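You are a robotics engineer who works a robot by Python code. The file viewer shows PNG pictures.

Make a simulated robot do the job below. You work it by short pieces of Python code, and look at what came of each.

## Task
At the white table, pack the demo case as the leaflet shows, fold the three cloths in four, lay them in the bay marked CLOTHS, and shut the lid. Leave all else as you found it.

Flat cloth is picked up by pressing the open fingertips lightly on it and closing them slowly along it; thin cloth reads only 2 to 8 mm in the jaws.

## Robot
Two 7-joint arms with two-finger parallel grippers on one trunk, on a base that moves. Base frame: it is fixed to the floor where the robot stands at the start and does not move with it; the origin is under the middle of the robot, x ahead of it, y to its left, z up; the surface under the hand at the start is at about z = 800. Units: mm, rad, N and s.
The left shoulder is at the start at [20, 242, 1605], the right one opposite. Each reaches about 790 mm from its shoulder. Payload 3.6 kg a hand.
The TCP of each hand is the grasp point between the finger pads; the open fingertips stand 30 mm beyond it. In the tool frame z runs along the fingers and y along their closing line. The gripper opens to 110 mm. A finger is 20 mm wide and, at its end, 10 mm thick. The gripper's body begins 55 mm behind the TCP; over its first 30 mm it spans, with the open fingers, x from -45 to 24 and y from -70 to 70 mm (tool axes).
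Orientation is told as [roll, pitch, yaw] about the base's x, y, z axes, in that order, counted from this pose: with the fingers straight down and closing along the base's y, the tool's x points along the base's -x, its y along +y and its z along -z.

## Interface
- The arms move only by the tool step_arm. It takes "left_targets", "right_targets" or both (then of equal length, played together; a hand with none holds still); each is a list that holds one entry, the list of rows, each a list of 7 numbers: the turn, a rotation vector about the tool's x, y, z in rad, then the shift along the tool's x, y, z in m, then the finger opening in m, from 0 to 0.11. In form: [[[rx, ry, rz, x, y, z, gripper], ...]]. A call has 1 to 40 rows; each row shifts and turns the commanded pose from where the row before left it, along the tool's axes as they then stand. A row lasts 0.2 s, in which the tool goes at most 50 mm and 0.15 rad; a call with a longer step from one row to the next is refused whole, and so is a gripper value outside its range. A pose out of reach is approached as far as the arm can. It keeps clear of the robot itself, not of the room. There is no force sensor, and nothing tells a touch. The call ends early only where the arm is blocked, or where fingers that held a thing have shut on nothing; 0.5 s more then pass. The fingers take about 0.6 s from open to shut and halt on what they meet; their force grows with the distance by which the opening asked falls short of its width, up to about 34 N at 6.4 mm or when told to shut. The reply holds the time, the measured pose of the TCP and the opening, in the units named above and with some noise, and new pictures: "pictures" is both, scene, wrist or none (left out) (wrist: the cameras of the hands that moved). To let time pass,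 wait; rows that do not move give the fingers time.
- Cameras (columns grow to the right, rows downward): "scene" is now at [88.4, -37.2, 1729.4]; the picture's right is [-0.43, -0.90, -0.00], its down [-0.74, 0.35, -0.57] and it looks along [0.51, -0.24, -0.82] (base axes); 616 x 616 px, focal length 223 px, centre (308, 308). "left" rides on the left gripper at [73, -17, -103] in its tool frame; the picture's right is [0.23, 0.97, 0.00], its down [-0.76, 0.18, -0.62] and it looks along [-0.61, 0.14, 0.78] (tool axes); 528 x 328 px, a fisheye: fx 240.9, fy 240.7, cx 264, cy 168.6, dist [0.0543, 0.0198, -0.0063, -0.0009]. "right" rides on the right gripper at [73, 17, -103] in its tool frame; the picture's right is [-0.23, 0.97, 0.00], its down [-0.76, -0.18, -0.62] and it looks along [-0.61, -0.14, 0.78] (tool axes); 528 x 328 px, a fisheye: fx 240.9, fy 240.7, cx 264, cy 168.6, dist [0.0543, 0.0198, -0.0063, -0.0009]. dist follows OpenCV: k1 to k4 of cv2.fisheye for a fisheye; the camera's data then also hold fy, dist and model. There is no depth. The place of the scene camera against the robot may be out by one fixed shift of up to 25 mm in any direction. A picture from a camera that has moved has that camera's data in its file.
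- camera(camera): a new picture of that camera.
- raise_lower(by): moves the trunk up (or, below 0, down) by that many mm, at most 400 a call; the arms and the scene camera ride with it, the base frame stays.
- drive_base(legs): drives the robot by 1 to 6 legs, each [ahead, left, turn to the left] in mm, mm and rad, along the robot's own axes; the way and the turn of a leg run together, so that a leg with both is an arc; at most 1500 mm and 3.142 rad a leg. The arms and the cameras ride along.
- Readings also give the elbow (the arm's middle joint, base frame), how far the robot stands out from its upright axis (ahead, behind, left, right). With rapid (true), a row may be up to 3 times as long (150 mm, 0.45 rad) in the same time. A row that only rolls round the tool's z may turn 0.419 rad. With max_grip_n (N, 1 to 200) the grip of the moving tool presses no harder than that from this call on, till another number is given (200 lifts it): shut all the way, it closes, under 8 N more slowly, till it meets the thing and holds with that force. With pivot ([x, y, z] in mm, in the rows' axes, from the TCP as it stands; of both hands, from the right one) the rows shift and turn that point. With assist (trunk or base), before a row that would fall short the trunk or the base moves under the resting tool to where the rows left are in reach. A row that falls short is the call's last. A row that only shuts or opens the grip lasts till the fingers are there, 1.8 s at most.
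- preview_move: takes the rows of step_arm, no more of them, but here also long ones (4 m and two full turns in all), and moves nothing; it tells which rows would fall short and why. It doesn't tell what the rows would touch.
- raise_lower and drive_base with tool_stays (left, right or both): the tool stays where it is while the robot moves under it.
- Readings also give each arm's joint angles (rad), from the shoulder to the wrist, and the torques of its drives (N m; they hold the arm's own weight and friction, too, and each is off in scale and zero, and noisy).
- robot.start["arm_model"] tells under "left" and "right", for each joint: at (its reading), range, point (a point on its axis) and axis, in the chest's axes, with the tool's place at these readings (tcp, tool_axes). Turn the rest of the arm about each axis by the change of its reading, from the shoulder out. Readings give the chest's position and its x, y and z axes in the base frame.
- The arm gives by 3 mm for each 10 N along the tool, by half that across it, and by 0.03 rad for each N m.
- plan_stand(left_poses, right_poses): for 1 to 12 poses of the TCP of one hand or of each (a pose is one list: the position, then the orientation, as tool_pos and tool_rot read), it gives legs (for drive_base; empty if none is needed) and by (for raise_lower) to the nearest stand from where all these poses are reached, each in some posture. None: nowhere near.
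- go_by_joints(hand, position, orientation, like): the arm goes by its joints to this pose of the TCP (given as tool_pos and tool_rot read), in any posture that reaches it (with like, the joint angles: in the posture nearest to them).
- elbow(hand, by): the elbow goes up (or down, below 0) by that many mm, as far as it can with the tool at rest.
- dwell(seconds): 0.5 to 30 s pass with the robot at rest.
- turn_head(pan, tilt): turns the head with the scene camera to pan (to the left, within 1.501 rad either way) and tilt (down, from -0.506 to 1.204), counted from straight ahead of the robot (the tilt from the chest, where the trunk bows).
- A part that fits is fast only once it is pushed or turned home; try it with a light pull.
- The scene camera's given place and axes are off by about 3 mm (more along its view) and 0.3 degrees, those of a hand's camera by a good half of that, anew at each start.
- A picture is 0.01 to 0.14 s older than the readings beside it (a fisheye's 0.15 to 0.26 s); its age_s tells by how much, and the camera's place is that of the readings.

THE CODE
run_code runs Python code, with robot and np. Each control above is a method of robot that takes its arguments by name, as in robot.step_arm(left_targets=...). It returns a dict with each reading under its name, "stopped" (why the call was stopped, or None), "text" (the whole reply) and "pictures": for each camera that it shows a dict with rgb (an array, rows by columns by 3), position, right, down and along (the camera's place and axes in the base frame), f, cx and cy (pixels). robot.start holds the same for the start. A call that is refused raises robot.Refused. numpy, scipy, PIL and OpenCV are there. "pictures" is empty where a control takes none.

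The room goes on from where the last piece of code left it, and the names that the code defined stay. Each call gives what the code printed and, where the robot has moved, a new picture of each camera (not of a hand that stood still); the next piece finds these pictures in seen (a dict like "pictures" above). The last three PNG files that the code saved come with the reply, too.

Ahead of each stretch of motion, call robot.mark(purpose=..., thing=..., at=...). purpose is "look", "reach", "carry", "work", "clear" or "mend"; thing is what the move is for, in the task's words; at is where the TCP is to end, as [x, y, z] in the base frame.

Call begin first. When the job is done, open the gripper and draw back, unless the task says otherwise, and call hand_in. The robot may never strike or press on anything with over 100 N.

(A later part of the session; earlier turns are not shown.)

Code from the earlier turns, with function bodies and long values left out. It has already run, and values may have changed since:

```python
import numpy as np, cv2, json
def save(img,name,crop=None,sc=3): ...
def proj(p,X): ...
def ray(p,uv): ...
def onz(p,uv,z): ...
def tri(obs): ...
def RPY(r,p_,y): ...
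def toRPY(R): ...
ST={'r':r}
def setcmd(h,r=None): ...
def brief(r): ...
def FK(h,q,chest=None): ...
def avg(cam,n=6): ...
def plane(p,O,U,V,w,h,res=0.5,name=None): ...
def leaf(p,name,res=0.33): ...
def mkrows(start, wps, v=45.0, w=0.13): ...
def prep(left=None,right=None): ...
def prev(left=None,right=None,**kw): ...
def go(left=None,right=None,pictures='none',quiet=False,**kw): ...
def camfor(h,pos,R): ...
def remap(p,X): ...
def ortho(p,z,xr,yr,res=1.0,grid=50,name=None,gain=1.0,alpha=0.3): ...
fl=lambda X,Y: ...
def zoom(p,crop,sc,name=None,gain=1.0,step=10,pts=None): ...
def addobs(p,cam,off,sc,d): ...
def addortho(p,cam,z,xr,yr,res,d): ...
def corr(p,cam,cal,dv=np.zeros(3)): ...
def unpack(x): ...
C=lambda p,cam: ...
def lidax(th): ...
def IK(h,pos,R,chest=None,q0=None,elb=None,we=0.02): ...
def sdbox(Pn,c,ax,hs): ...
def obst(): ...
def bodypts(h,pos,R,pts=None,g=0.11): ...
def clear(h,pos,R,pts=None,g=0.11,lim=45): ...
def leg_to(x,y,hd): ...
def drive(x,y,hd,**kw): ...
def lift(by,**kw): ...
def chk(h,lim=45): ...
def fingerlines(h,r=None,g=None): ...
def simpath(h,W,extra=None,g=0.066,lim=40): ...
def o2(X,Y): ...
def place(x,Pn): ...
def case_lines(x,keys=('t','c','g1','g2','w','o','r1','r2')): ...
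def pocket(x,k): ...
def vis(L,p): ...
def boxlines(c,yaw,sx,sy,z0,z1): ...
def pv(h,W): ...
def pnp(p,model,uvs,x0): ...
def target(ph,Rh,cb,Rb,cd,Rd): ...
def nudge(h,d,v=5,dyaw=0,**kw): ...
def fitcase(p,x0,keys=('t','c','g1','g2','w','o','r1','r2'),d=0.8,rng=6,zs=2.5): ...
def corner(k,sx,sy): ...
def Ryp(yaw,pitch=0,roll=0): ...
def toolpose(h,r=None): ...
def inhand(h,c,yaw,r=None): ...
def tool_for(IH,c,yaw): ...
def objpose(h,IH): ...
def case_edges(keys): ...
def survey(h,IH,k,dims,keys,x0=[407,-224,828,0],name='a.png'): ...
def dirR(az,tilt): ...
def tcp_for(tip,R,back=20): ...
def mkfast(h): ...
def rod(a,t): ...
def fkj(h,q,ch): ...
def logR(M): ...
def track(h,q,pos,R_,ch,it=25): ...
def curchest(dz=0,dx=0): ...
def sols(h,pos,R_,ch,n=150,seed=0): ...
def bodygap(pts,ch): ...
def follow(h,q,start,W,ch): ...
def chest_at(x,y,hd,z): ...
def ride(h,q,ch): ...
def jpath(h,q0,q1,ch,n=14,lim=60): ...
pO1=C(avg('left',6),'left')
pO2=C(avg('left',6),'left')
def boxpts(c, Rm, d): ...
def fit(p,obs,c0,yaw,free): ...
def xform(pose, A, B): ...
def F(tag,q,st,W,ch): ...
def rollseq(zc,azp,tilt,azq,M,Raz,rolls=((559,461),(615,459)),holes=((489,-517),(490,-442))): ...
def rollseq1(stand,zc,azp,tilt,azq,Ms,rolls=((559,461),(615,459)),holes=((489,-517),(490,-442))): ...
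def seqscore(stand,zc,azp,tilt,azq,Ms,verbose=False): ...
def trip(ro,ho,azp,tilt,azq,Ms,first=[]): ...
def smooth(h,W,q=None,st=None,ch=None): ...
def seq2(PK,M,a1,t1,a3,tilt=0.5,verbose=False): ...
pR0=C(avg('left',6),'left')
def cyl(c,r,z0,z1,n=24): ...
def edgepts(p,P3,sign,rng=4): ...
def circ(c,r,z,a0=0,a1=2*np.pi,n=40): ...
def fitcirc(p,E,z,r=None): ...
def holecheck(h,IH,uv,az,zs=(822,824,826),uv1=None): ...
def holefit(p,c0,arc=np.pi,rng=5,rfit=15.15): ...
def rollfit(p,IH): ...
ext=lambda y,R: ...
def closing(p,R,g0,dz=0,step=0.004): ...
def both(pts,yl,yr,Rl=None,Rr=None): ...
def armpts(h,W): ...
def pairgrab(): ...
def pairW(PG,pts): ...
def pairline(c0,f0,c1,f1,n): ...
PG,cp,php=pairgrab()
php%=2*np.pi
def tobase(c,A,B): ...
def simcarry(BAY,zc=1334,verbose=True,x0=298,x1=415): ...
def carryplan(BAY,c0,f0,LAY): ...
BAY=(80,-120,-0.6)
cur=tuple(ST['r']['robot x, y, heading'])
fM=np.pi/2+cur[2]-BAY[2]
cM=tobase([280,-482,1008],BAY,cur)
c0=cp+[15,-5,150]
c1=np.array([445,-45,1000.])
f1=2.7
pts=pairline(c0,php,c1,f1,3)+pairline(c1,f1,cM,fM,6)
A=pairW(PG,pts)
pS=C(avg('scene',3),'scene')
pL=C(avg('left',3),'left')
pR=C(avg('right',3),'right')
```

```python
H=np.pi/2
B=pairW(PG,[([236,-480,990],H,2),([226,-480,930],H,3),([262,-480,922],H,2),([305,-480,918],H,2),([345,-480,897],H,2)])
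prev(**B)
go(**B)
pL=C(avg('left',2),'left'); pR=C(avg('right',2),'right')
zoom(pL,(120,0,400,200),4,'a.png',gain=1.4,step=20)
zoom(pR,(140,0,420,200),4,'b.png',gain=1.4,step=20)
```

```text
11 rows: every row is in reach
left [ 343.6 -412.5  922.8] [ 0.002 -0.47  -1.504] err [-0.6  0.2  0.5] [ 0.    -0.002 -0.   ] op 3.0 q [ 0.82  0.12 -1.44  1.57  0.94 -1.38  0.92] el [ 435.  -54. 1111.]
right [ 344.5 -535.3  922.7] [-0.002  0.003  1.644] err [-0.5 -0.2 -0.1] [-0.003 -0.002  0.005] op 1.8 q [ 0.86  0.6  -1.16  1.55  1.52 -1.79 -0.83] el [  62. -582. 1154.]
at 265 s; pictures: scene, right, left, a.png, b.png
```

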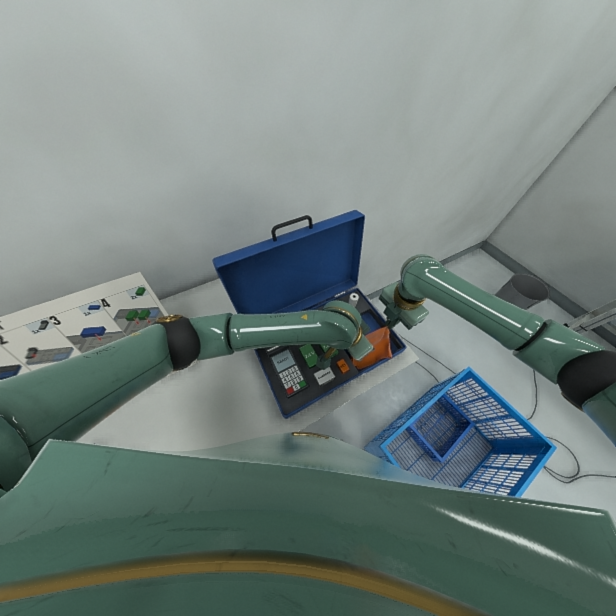

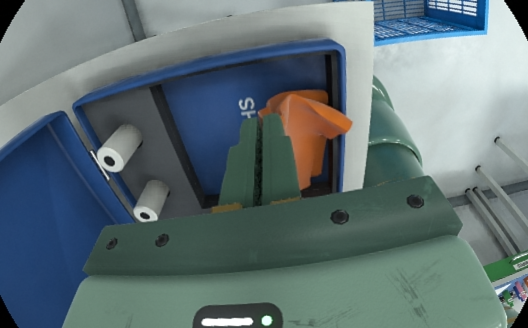

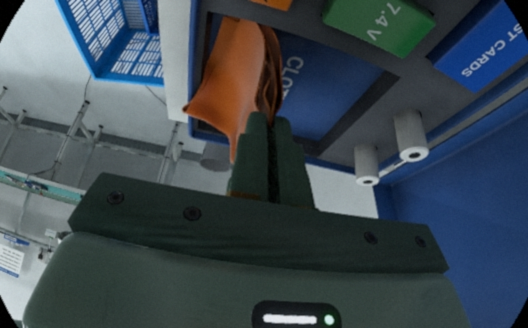

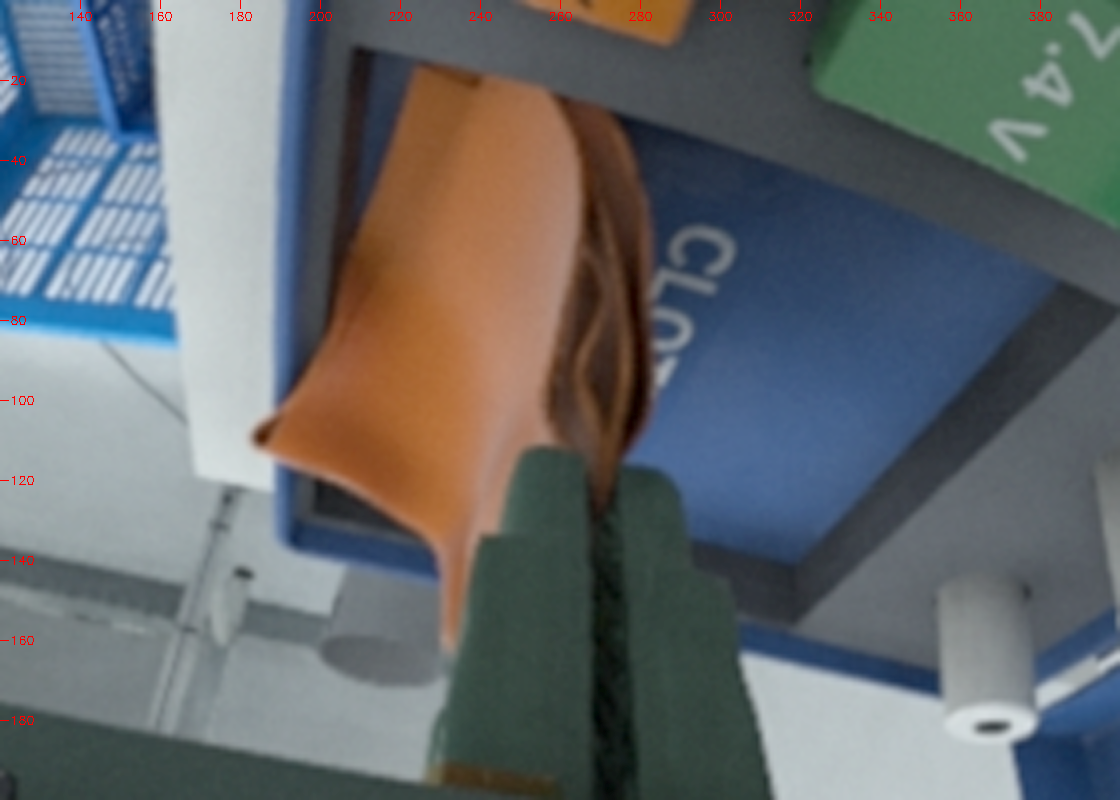

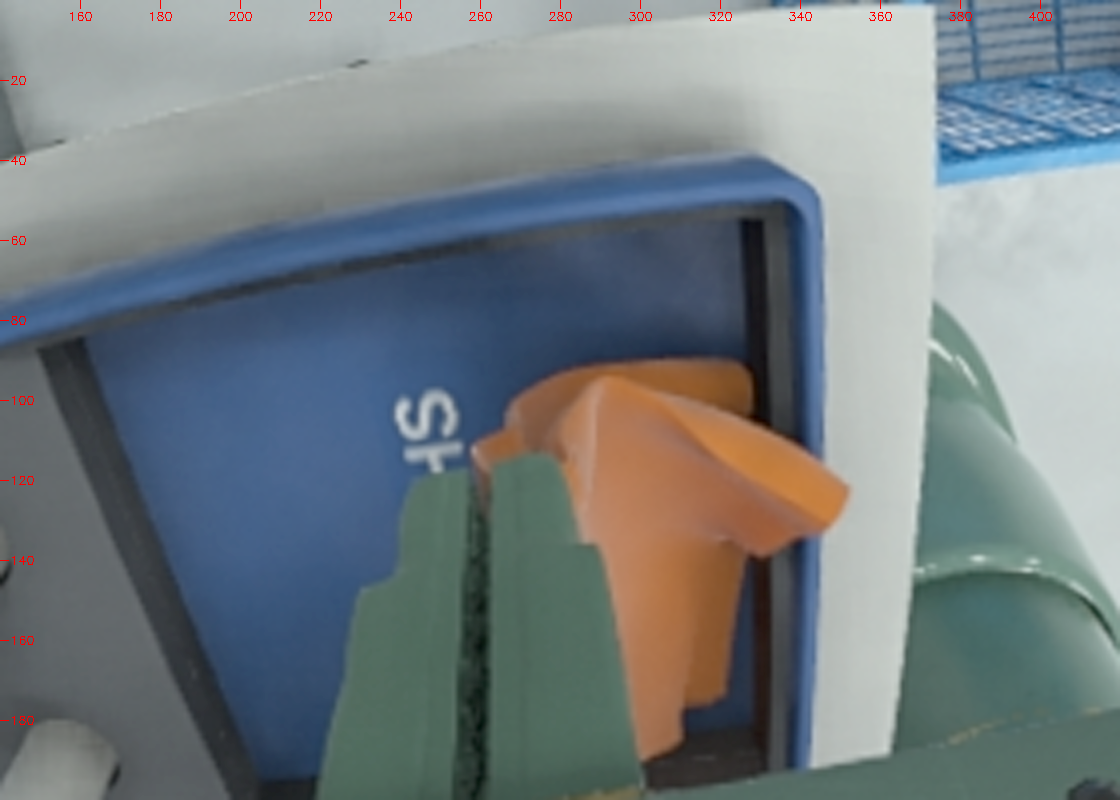

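```python
B=pairW(PG,[([385,-481,858],H,3),([406,-481,832],H,2),([413,-481,818],H,1)])
go(**B)
pL=C(avg('left',2),'left'); pR=C(avg('right',2),'right')
zoom(pL,(60,0,400,220),3,'a.png',gain=1.4,step=20)
zoom(pR,(140,0,480,220),3,'b.png',gain=1.4,step=20)
```

```text
left [ 411.8 -413.5  844. ] [ 0.002 -0.471 -1.506] err [-0.4  0.2  0.7] [-0.001 -0.002 -0.002] op 3.0 q [ 0.8   0.11 -1.44  1.2   0.92 -1.    0.56] el [ 430.  -55. 1107.]
right [ 412.2 -537.7  847. ] [0.002 0.    1.639] err [-0.8 -1.6  3.2] [-0.     0.002  0.   ] op 2.1 q [ 0.88  0.27 -1.16  0.92  1.35 -1.53 -1.18] el [ 142. -518. 1136.]
at 266 s; pictures: scene, right, left, a.png, b.png
```

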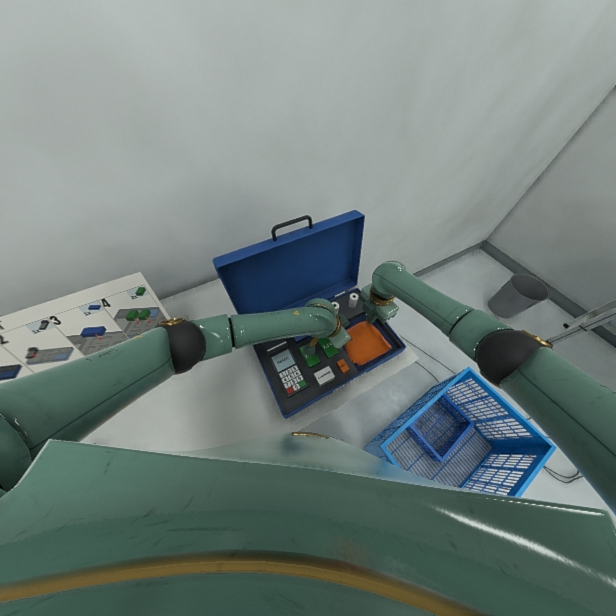

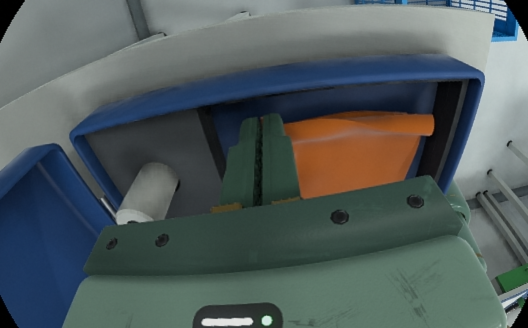

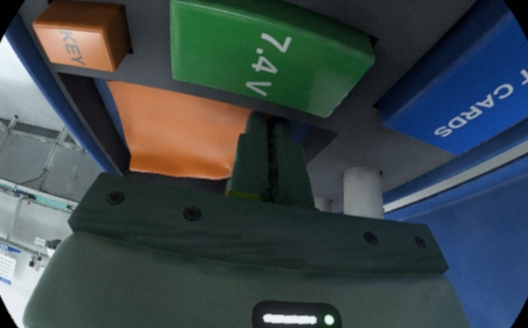

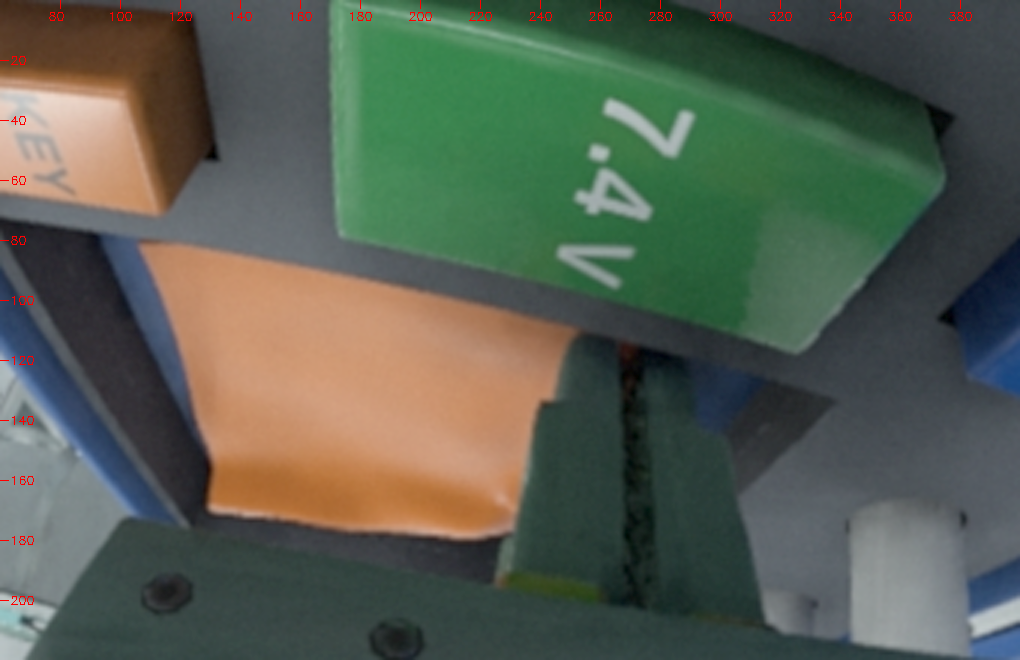

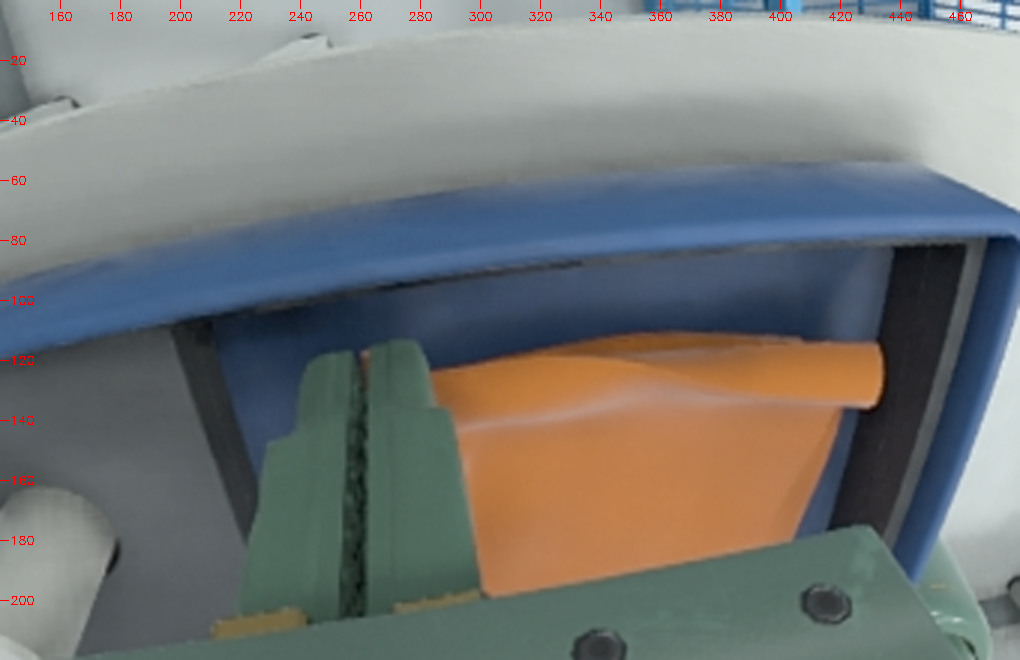

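```python
robot.mark(purpose='clear',thing='orange cloth',at=[380,-410,990])
B=pairW(PG,[([413,-481,823],H,1),([413,-481,823],H,1,0.018),([413,-481,823],H,1),([414,-481,850],H,2),([400,-478,900],H,2)])
go(**B)
pL=C(avg('left',3),'left'); pR=C(avg('right',3),'right')
ortho(pR,815,(260,470),(-590,-380),res=0.3,grid=20,name='a.png',gain=1.3)
```

```text
left [ 399.3 -410.3  925.4] [ 0.002 -0.47  -1.505] err [0.1 0.4 0.1] [ 0.    -0.002 -0.001] op 17.9 q [ 0.88  0.18 -1.41  1.51  1.02 -1.29  0.78] el [ 458.  -44. 1127.]
right [ 399.6 -533.2  925.7] [0.    0.    1.637] err [-0.4 -0.1 -0.1] [-0.    -0.    -0.002] op 17.9 q [ 0.92  0.43 -1.14  1.3   1.51 -1.8  -0.9 ] el [ 113. -558. 1155.]
at 268 s; pictures: scene, right, left, a.png
```

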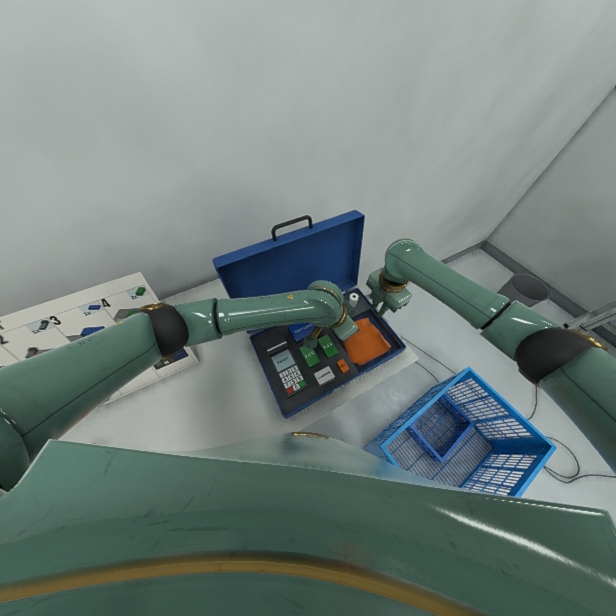

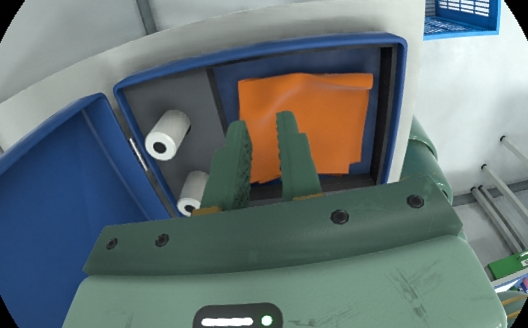

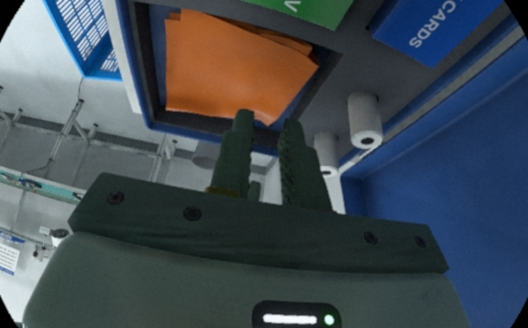

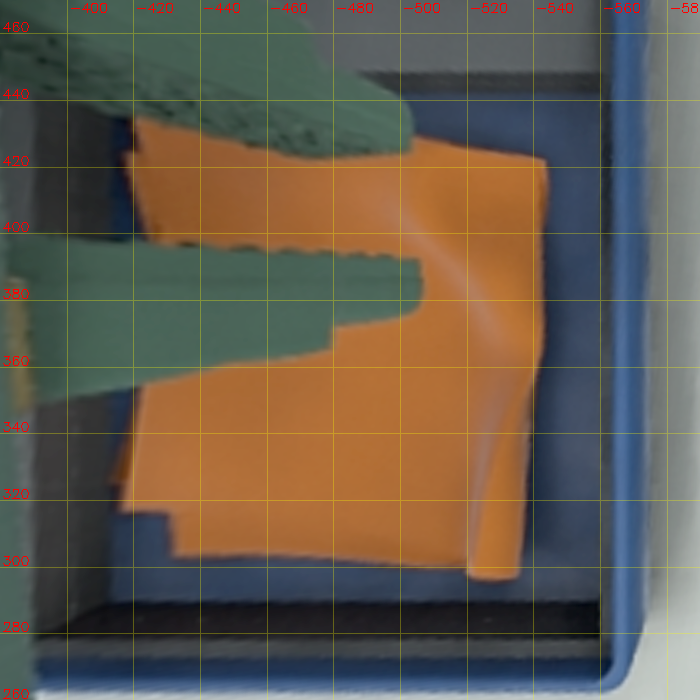

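```python
zoom(pO1,(120,25,380,205),5,'a.png',gain=1.6,step=20)
zoom(pO2,(50,50,310,210),5,'b.png',gain=1.6,step=20)
zoom(pR0,(370,0,528,150),6,'c.png',gain=1.6,step=20)
```

```text
at 268 s; pictures: a.png, b.png, c.png
```

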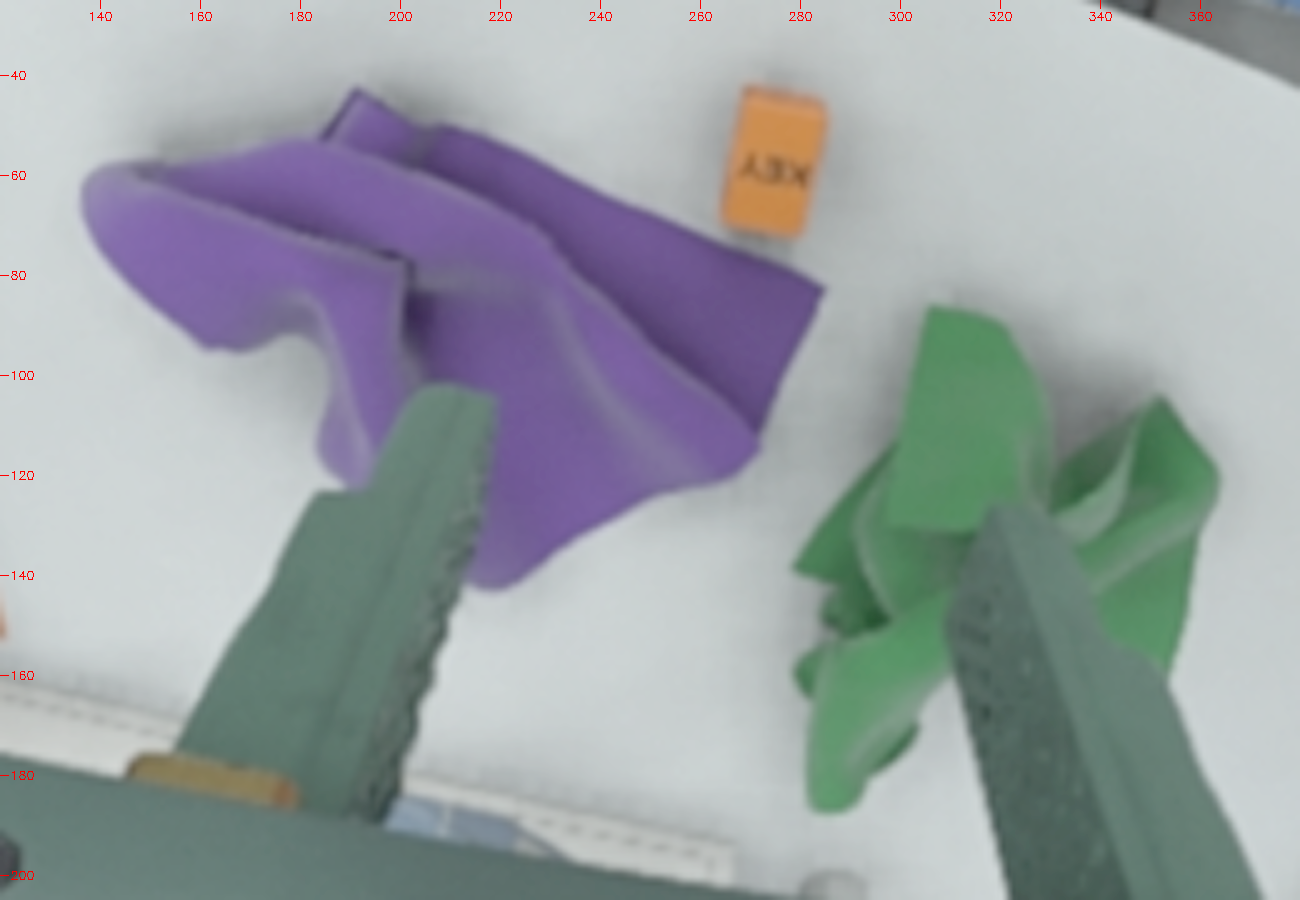

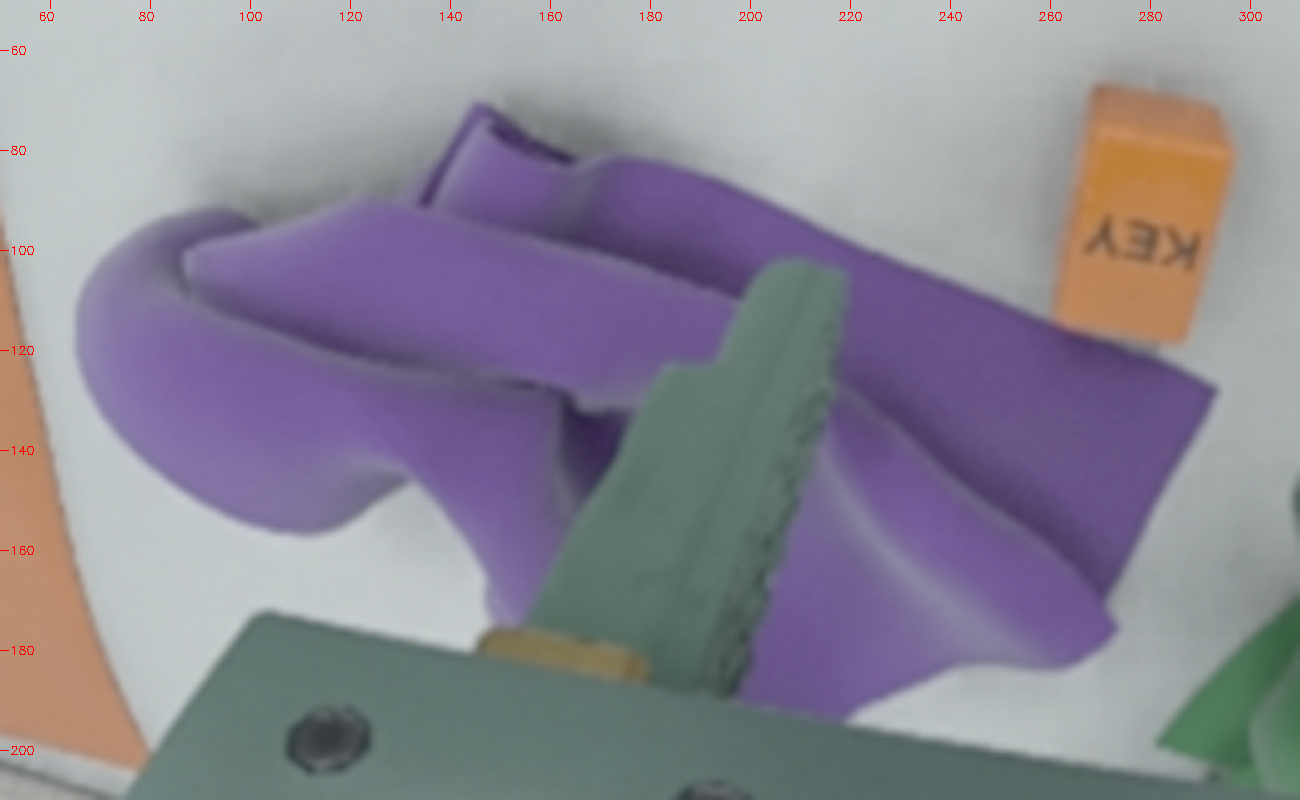

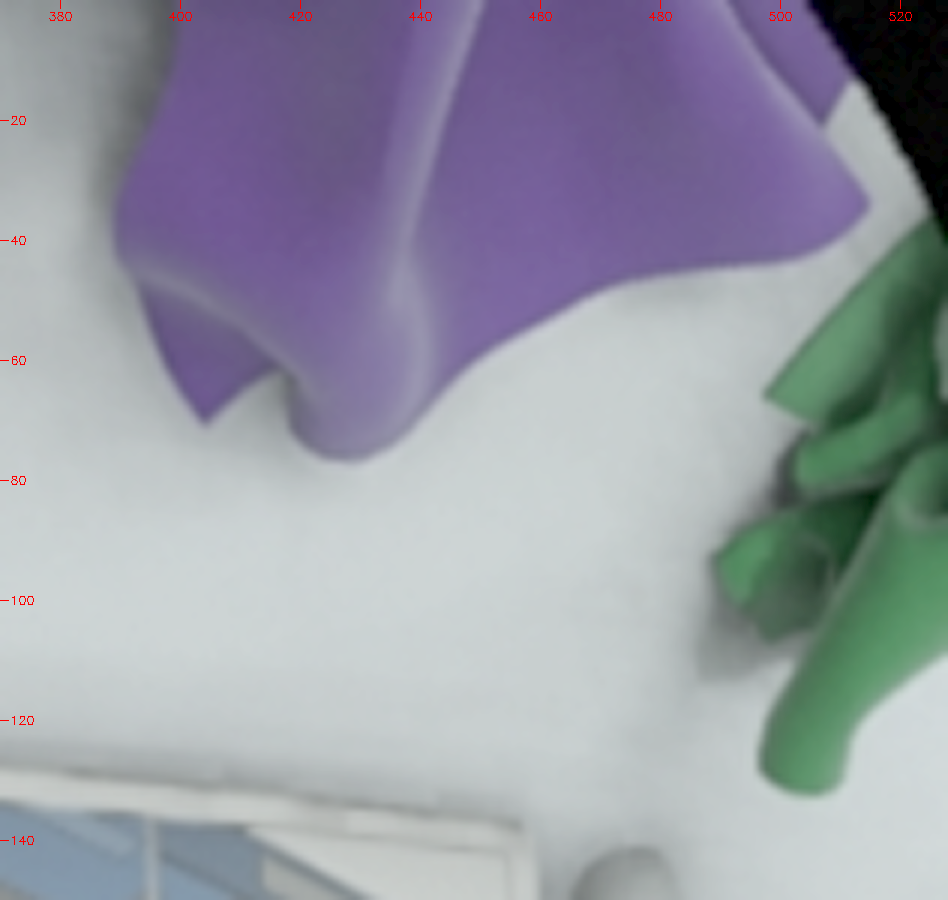

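```python
PU=(80,40,0.45)
def rf(a,l,z,stand=None):
    x,y,h=ST['r']['robot x, y, heading'] if stand is None else stand
    return np.array([x+a*np.cos(h)-l*np.sin(h),y+a*np.sin(h)+l*np.cos(h),z])
hd=ST['r']['robot x, y, heading'][2]
WL=[dict(p=[405,-340,975],R=Ryp(-1.35,-0.3),n=3),dict(p=rf(330,200,1000),R=Ryp(hd-0.45,-0.1),g=0.036,n=6)]
WR=[dict(p=[370,-520,970],R=Ryp(1.45),n=3),dict(p=rf(380,-170,1000),R=Ryp(hd+1.1,-0.15),g=0.036,n=6)]
prev(left=WL,right=WR); print(smooth('left',WL),smooth('right',WR))
simpath('left',WL,g=0.036,lim=50)
print([onz(pR0,(404,70.5),801).round(),onz(pO1,(285,82.3),801).round(),onz(pO2,(293.5,127.5),801).round()])
```

```text
9 rows: every row is in reach
(np.float64(0.15), np.float64(0.27), 0.0, np.float64(3.3), array([ 0.93,  0.93, -1.33,  2.24,  1.55, -1.81,  1.38]), 91) (np.float64(0.19), np.float64(0.48), 0.0, np.float64(3.2), array([ 0.85,  0.78, -1.14,  2.04,  1.61, -1.84,  0.59]), 131)
[ 401. -387.  942.] 0.0 [ 0.9  0.2 -1.4  1.6  1.1 -1.4  0.9] [ 469.  -33. 1133.] []
[ 403. -364.  958.] 0.0 [ 0.9  0.3 -1.4  1.7  1.2 -1.6  1. ] [ 480.  -22. 1141.] []
[ 405. -340.  975.] 0.0 [ 1.   0.3 -1.4  1.8  1.3 -1.7  1.2] [ 492.  -13. 1152.] []
[ 416. -306.  979.] 0.0 [ 1.   0.4 -1.4  1.9  1.3 -1.7  1.2] [ 503.   14. 1158.] []
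[ 426. -272.  983.] 0.0 [ 1.   0.5 -1.4  2.   1.4 -1.8  1.3] [ 511.   42. 1165.] []
[ 437. -238.  988.] 0.0 [ 1.   0.6 -1.4  2.1  1.4 -1.8  1.3] [ 518.   72. 1175.] []
[ 448. -204.  992.] 0.0 [ 1.   0.7 -1.4  2.1  1.5 -1.8  1.4] [ 521.  102. 1186.] [(48, 'body', 'lid')]
[ 458. -170.  996.] 0.0 [ 1.   0.8 -1.4  2.2  1.5 -1.8  1.4] [ 522.  132. 1198.] [(37, 'body', 'lid')]
[ 469. -136. 1000.] 0.0 [ 1.   0.9 -1.4  2.2  1.5 -1.8  1.4] [ 519.  163. 1212.] [(35, 'body', 'lid')]
[array([453., 290., 801.]), array([331., 391., 801.]), array([330., 389., 801.])]
at 268 s; pictures: scene
```

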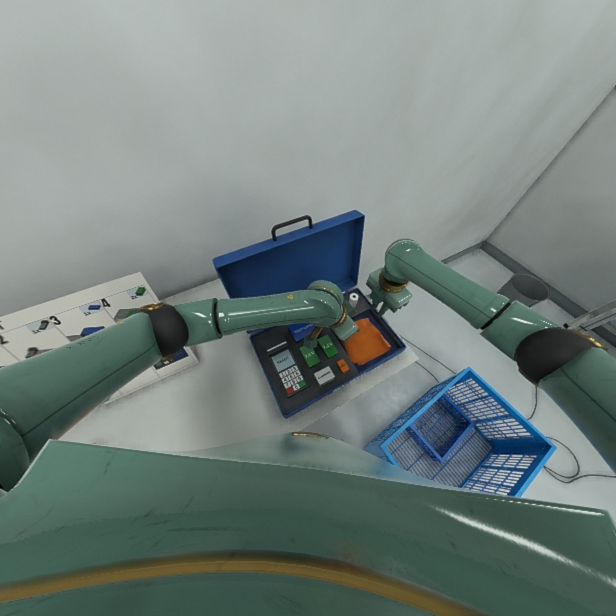

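```python
WR=[dict(p=[360,-520,970],R=Ryp(1.45),n=3),dict(p=rf(335,-160,1000),R=Ryp(hd+1.0,-0.1),g=0.036,n=6)]
prev(left=WL,right=WR)
def sweepcheck(h,p,R,A,B,n=10):
    # pose riding on a constant-twist leg from stand A to B
    lg=leg_to_(A,B); out=[]
    for k in range(n+1):
        t=k/n; th=lg[2]*t
        if abs(lg[2])<1e-6: dx,dy=lg[0]*t,lg[1]*t
        else:
            s,c=np.sin(th)/lg[2],(1-np.cos(th))/lg[2]; dx,dy=s*lg[0]-c*lg[1],c*lg[0]+s*lg[1]
        S_=(A[0]+dx*np.cos(A[2])-dy*np.sin(A[2]),A[1]+dx*np.sin(A[2])+dy*np.cos(A[2]),A[2]+th)
        q_=xform([np.array(p,float),R,0],A,S_); c_=clear(h,q_[0],q_[1],g=0.04,lim=70)
        if c_: out.append((k,q_[0].round().tolist(),c_[0]))
    return out
def leg_to_(A,B):
    th=B[2]-A[2]; d_=np.array([B[0]-A[0],B[1]-A[1]]); d_=np.array([[np.cos(A[2]),np.sin(A[2])],[-np.sin(A[2]),np.cos(A[2])]])@d_
    if abs(th)<1e-6: return [*d_,0]
    s,c=np.sin(th)/th,(1-np.cos(th))/th
    return [*np.linalg.solve([[s,-c],[c,s]],d_),th]
cur=tuple(ST['r']['robot x, y, heading'])
print(leg_to_(cur,PU))
print(sweepcheck('left',WL[-1]['p'],WL[-1]['R'],cur,PU)); print(sweepcheck('right',WR[-1]['p'],WR[-1]['R'],cur,PU))
```

```text
9 rows: every row is in reach
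[np.float64(-15.36418251288349), np.float64(164.3911911103552), 1.042]
[(0, [469.0, -136.0, 1000.0], (35, 'body', 'lid'))]
[(5, [426.0, -222.0, 1000.0], (70, 'body', 'lid')), (6, [442.0, -171.0, 1000.0], (53, 'body', 'lid')), (7, [452.0, -118.0, 1000.0], (58, 'body', 'lid'))]
at 268 s; pictures: scene
```

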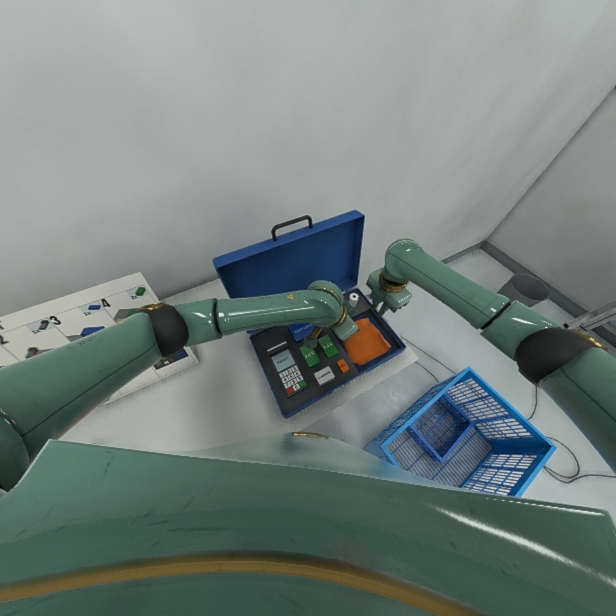

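```python
robot.mark(purpose='reach',thing='purple cloth',at=[345,372,830])
go(left=WL,right=WR)
pBay=C(avg('scene',3),'scene')
drive(*PU)
pS=C(avg('scene',5),'scene'); pL=C(avg('left',5),'left'); pR=C(avg('right',5),'right')
ortho(pS,801,(280,520),(160,580),res=0.35,grid=20,name='a.png',gain=1.5)
ortho(pBay,815,(250,540),(-600,-150),res=0.5,grid=50,name='b.png',gain=1.3)
```

```text
Traceback (most recent call last):
  File "code186", line 2, in <module>
    go(left=WL,right=WR)
    ~~^^^^^^^^^^^^^^^^^^
  File "code8", line 34, in go
    r=robot.step_arm(**{h+'_targets':[out[h][i:i+40]] for h in out},pictures=pictures,**kw)
Refused: row 4 steps farther than a row can; nothing moved
at 268 s; pictures: scene
```

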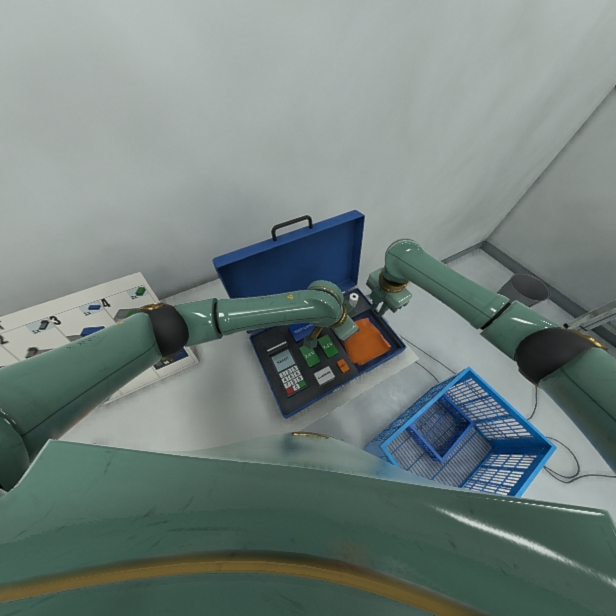

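```python
WL[-1]['n']=8; WR[-1]['n']=8
go(left=WL,right=WR)
pBay=C(avg('scene',3),'scene')
drive(*PU)
pS=C(avg('scene',5),'scene'); pL=C(avg('left',5),'left'); pR=C(avg('right',5),'right')
ortho(pS,801,(280,520),(160,580),res=0.35,grid=20,name='a.png',gain=1.5)
ortho(pBay,815,(250,540),(-600,-150),res=0.5,grid=50,name='b.png',gain=1.3)
```

```text
left [ 468.9 -135.2 1000.1] [ 0.    -0.099 -1.044] err [-0.   0.7  0.1] [ 0.001  0.001 -0.002] op 37.0 q [ 0.94  0.94 -1.34  2.24  1.55 -1.79  1.38] el [ 516.  164. 1208.]
right [ 271.8 -436.8 1000. ] [-0.002 -0.098  0.405] err [-0.4  0.6  0. ] [-0.003  0.001 -0.003] op 37.0 q [ 0.86  0.78 -1.23  2.18  1.61 -1.92  0.9 ] el [  16. -607. 1176.]
leg [-15.36 164.39   1.04] base [77.2, 39.3, 0.449] [390.0, 320.0, 540.0, 510.0] chest [94.7, 47.7, 1334.4]
left [291.2 364.3 999.9] [ 0.    -0.1   -0.007] op 37.0 q [ 0.94  0.94 -1.34  2.24  1.55 -1.79  1.38] el [  57.  558. 1208.]
right [450.7  41.2 999.9] [-0.002 -0.098  1.442] op 37.0 q [ 0.86  0.78 -1.23  2.18  1.61 -1.92  0.9 ] el [ 466. -266. 1176.]
stopped: None t 274.8
at 275 s; pictures: scene, right, left, a.png, b.png
```

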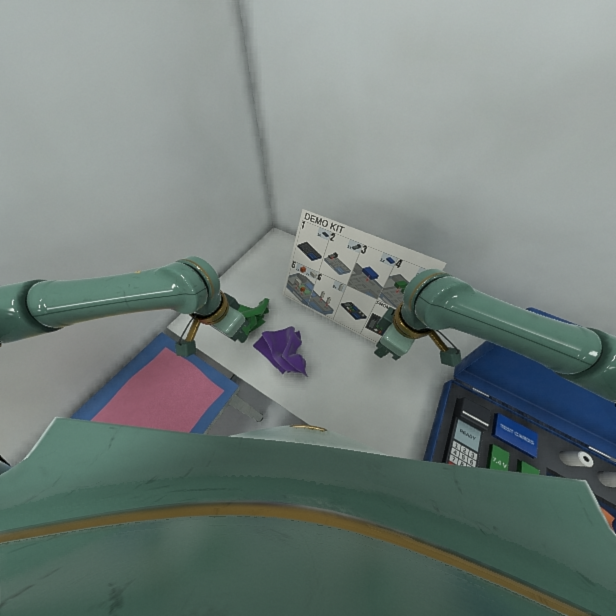

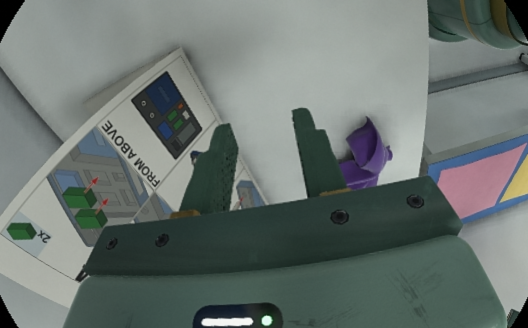

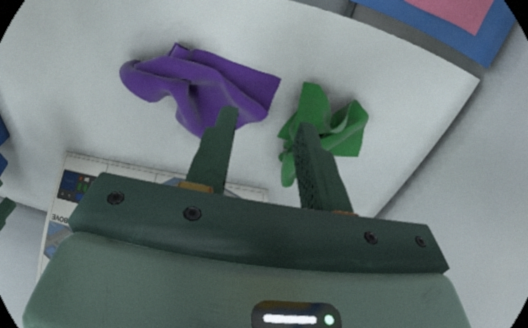

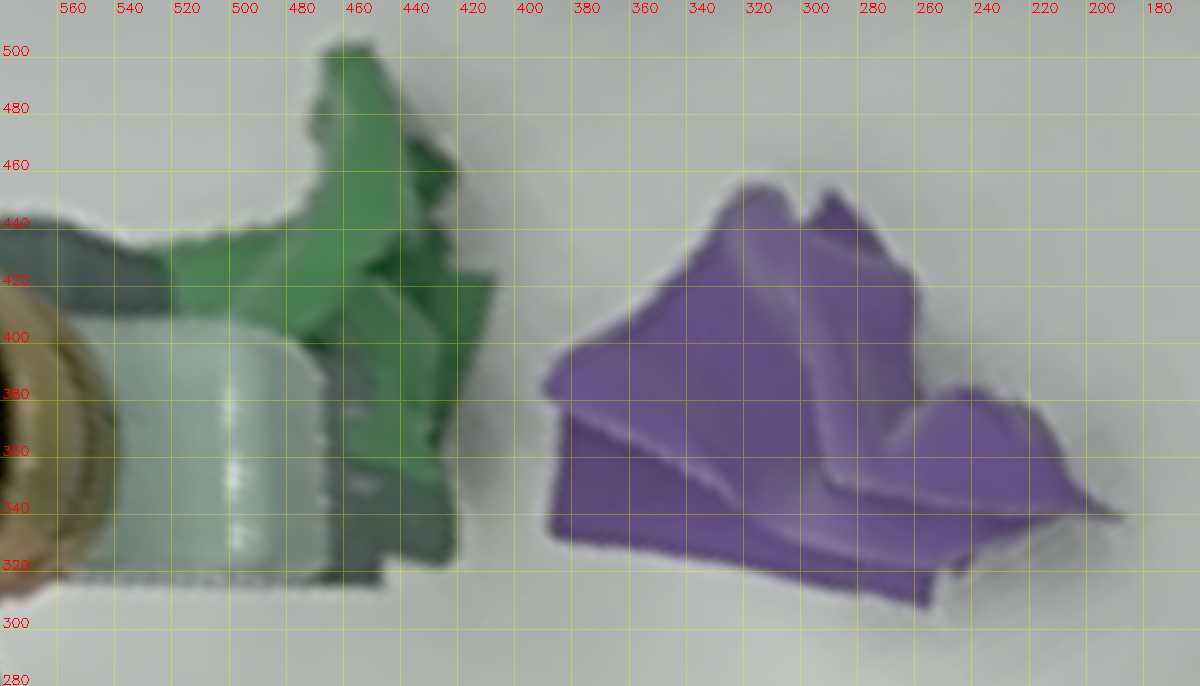

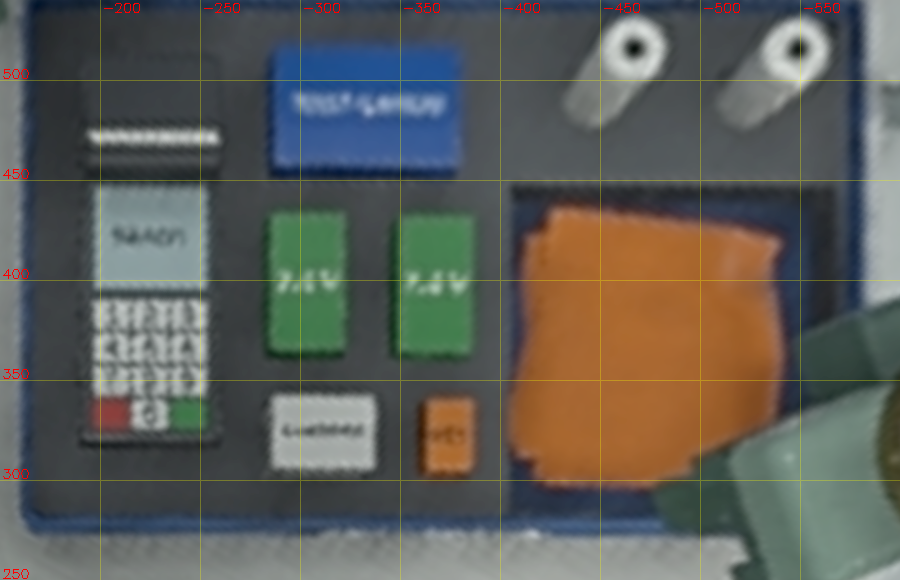

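```python
WL=[dict(p=[335,370,880],R=Ryp(0),g=0.030,n=5)]
WR=[dict(p=[450,170,960],R=Ryp(2.1),g=0.030,n=5)]
prev(left=WL,right=WR)
go(left=WL,right=WR)
pL=C(avg('left',5),'left'); pR=C(avg('right',5),'right')
ortho(pL,801,(300,400),(320,420),res=0.125,grid=10,name='a.png',gain=1.5)
zoom(pR,(200,0,420,200),5,'b.png',gain=1.5,step=20)
```

```text
5 rows: every row is in reach
left [335.2 370.8 880.1] [-0.001  0.     0.   ] err [0.2 0.8 0.1] [-0.001 -0.    -0.   ] op 31.1 q [ 0.81  0.7  -1.38  1.75  1.39 -1.61  1.1 ] el [  97.  514. 1152.]
right [449.8 170.3 960.1] [0.    0.004 2.099] err [-0.2  0.3  0.1] [-0.003 -0.002 -0.001] op 31.1 q [ 0.96  0.31 -1.34  1.68  1.61 -2.    0.28] el [ 467. -119. 1151.]
at 277 s; pictures: scene, right, left, a.png, b.png
```

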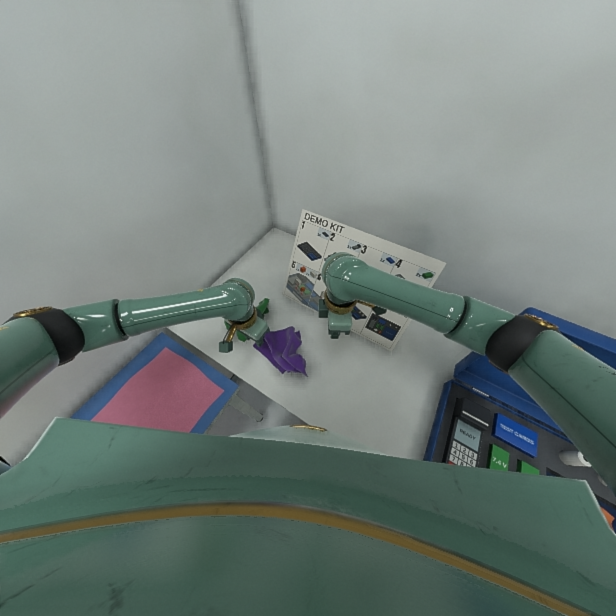

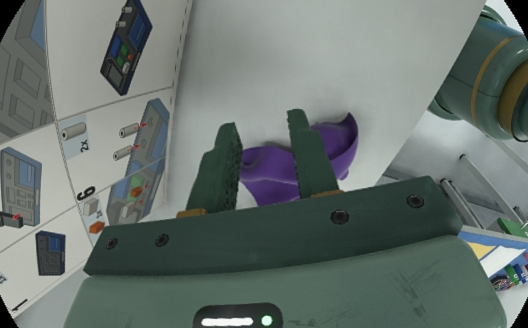

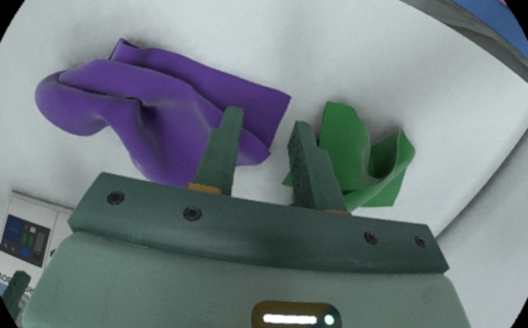

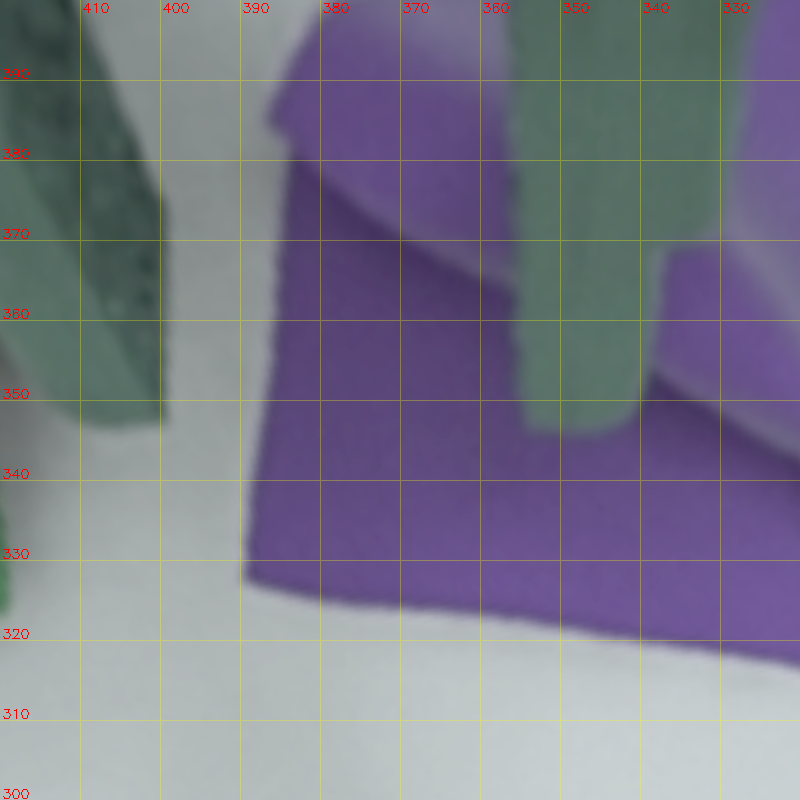

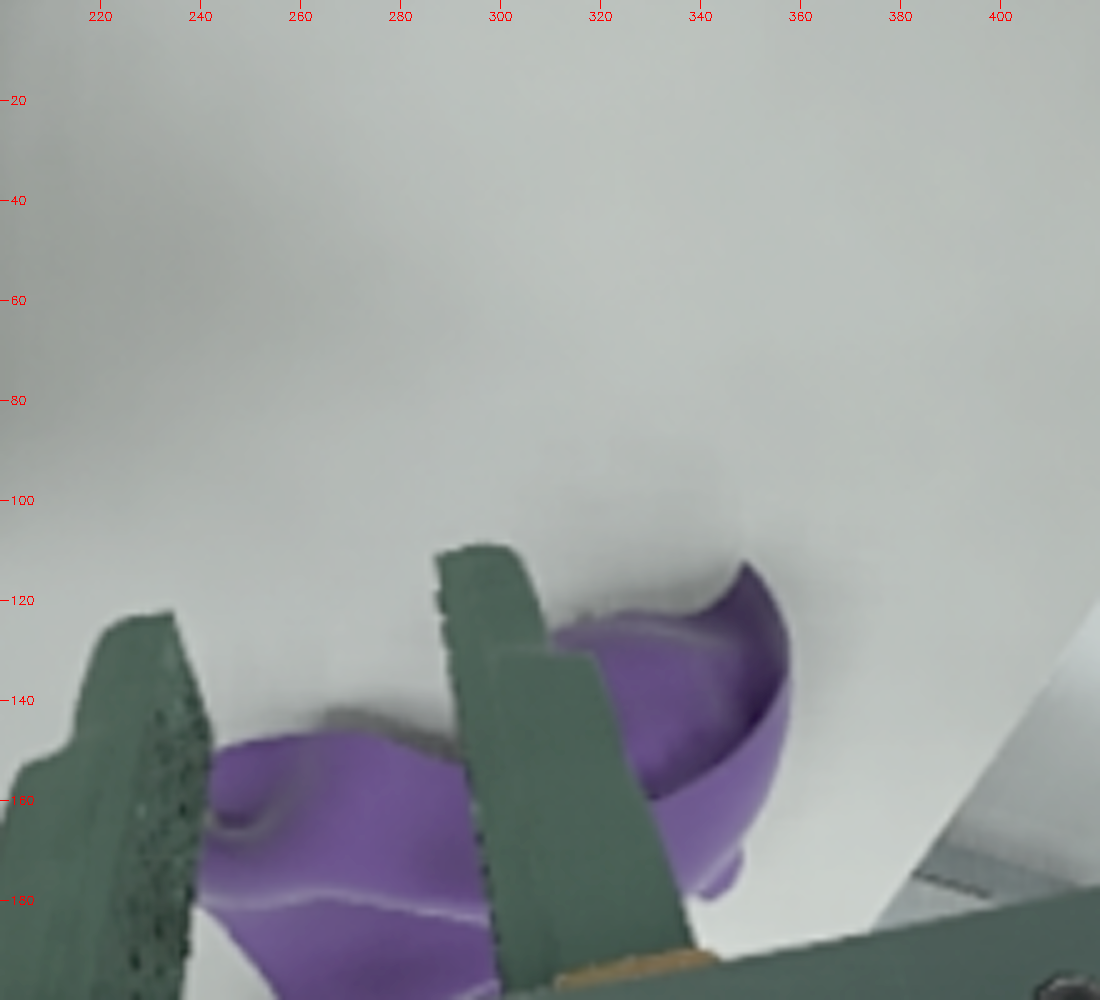

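```python
RA_=Ryp(-0.05)
go(left=[dict(p=[335,368,840],R=RA_,n=2),dict(p=[335,368,828.5],R=RA_,n=3)])
pL=C(avg('left',3),'left')
zoom(pL,(190,60,350,180),6,'a.png',gain=1.6,step=10)
```

```text
left [335.3 368.2 830.4] [ 0.     0.002 -0.05 ] err [0.3 0.2 1.9] [ 0.     0.002 -0.   ] op 29.9 q [ 0.74  0.63 -1.39  1.59  1.28 -1.48  0.96] el [ 100.  495. 1131.]
at 279 s; pictures: scene, left, a.png
```

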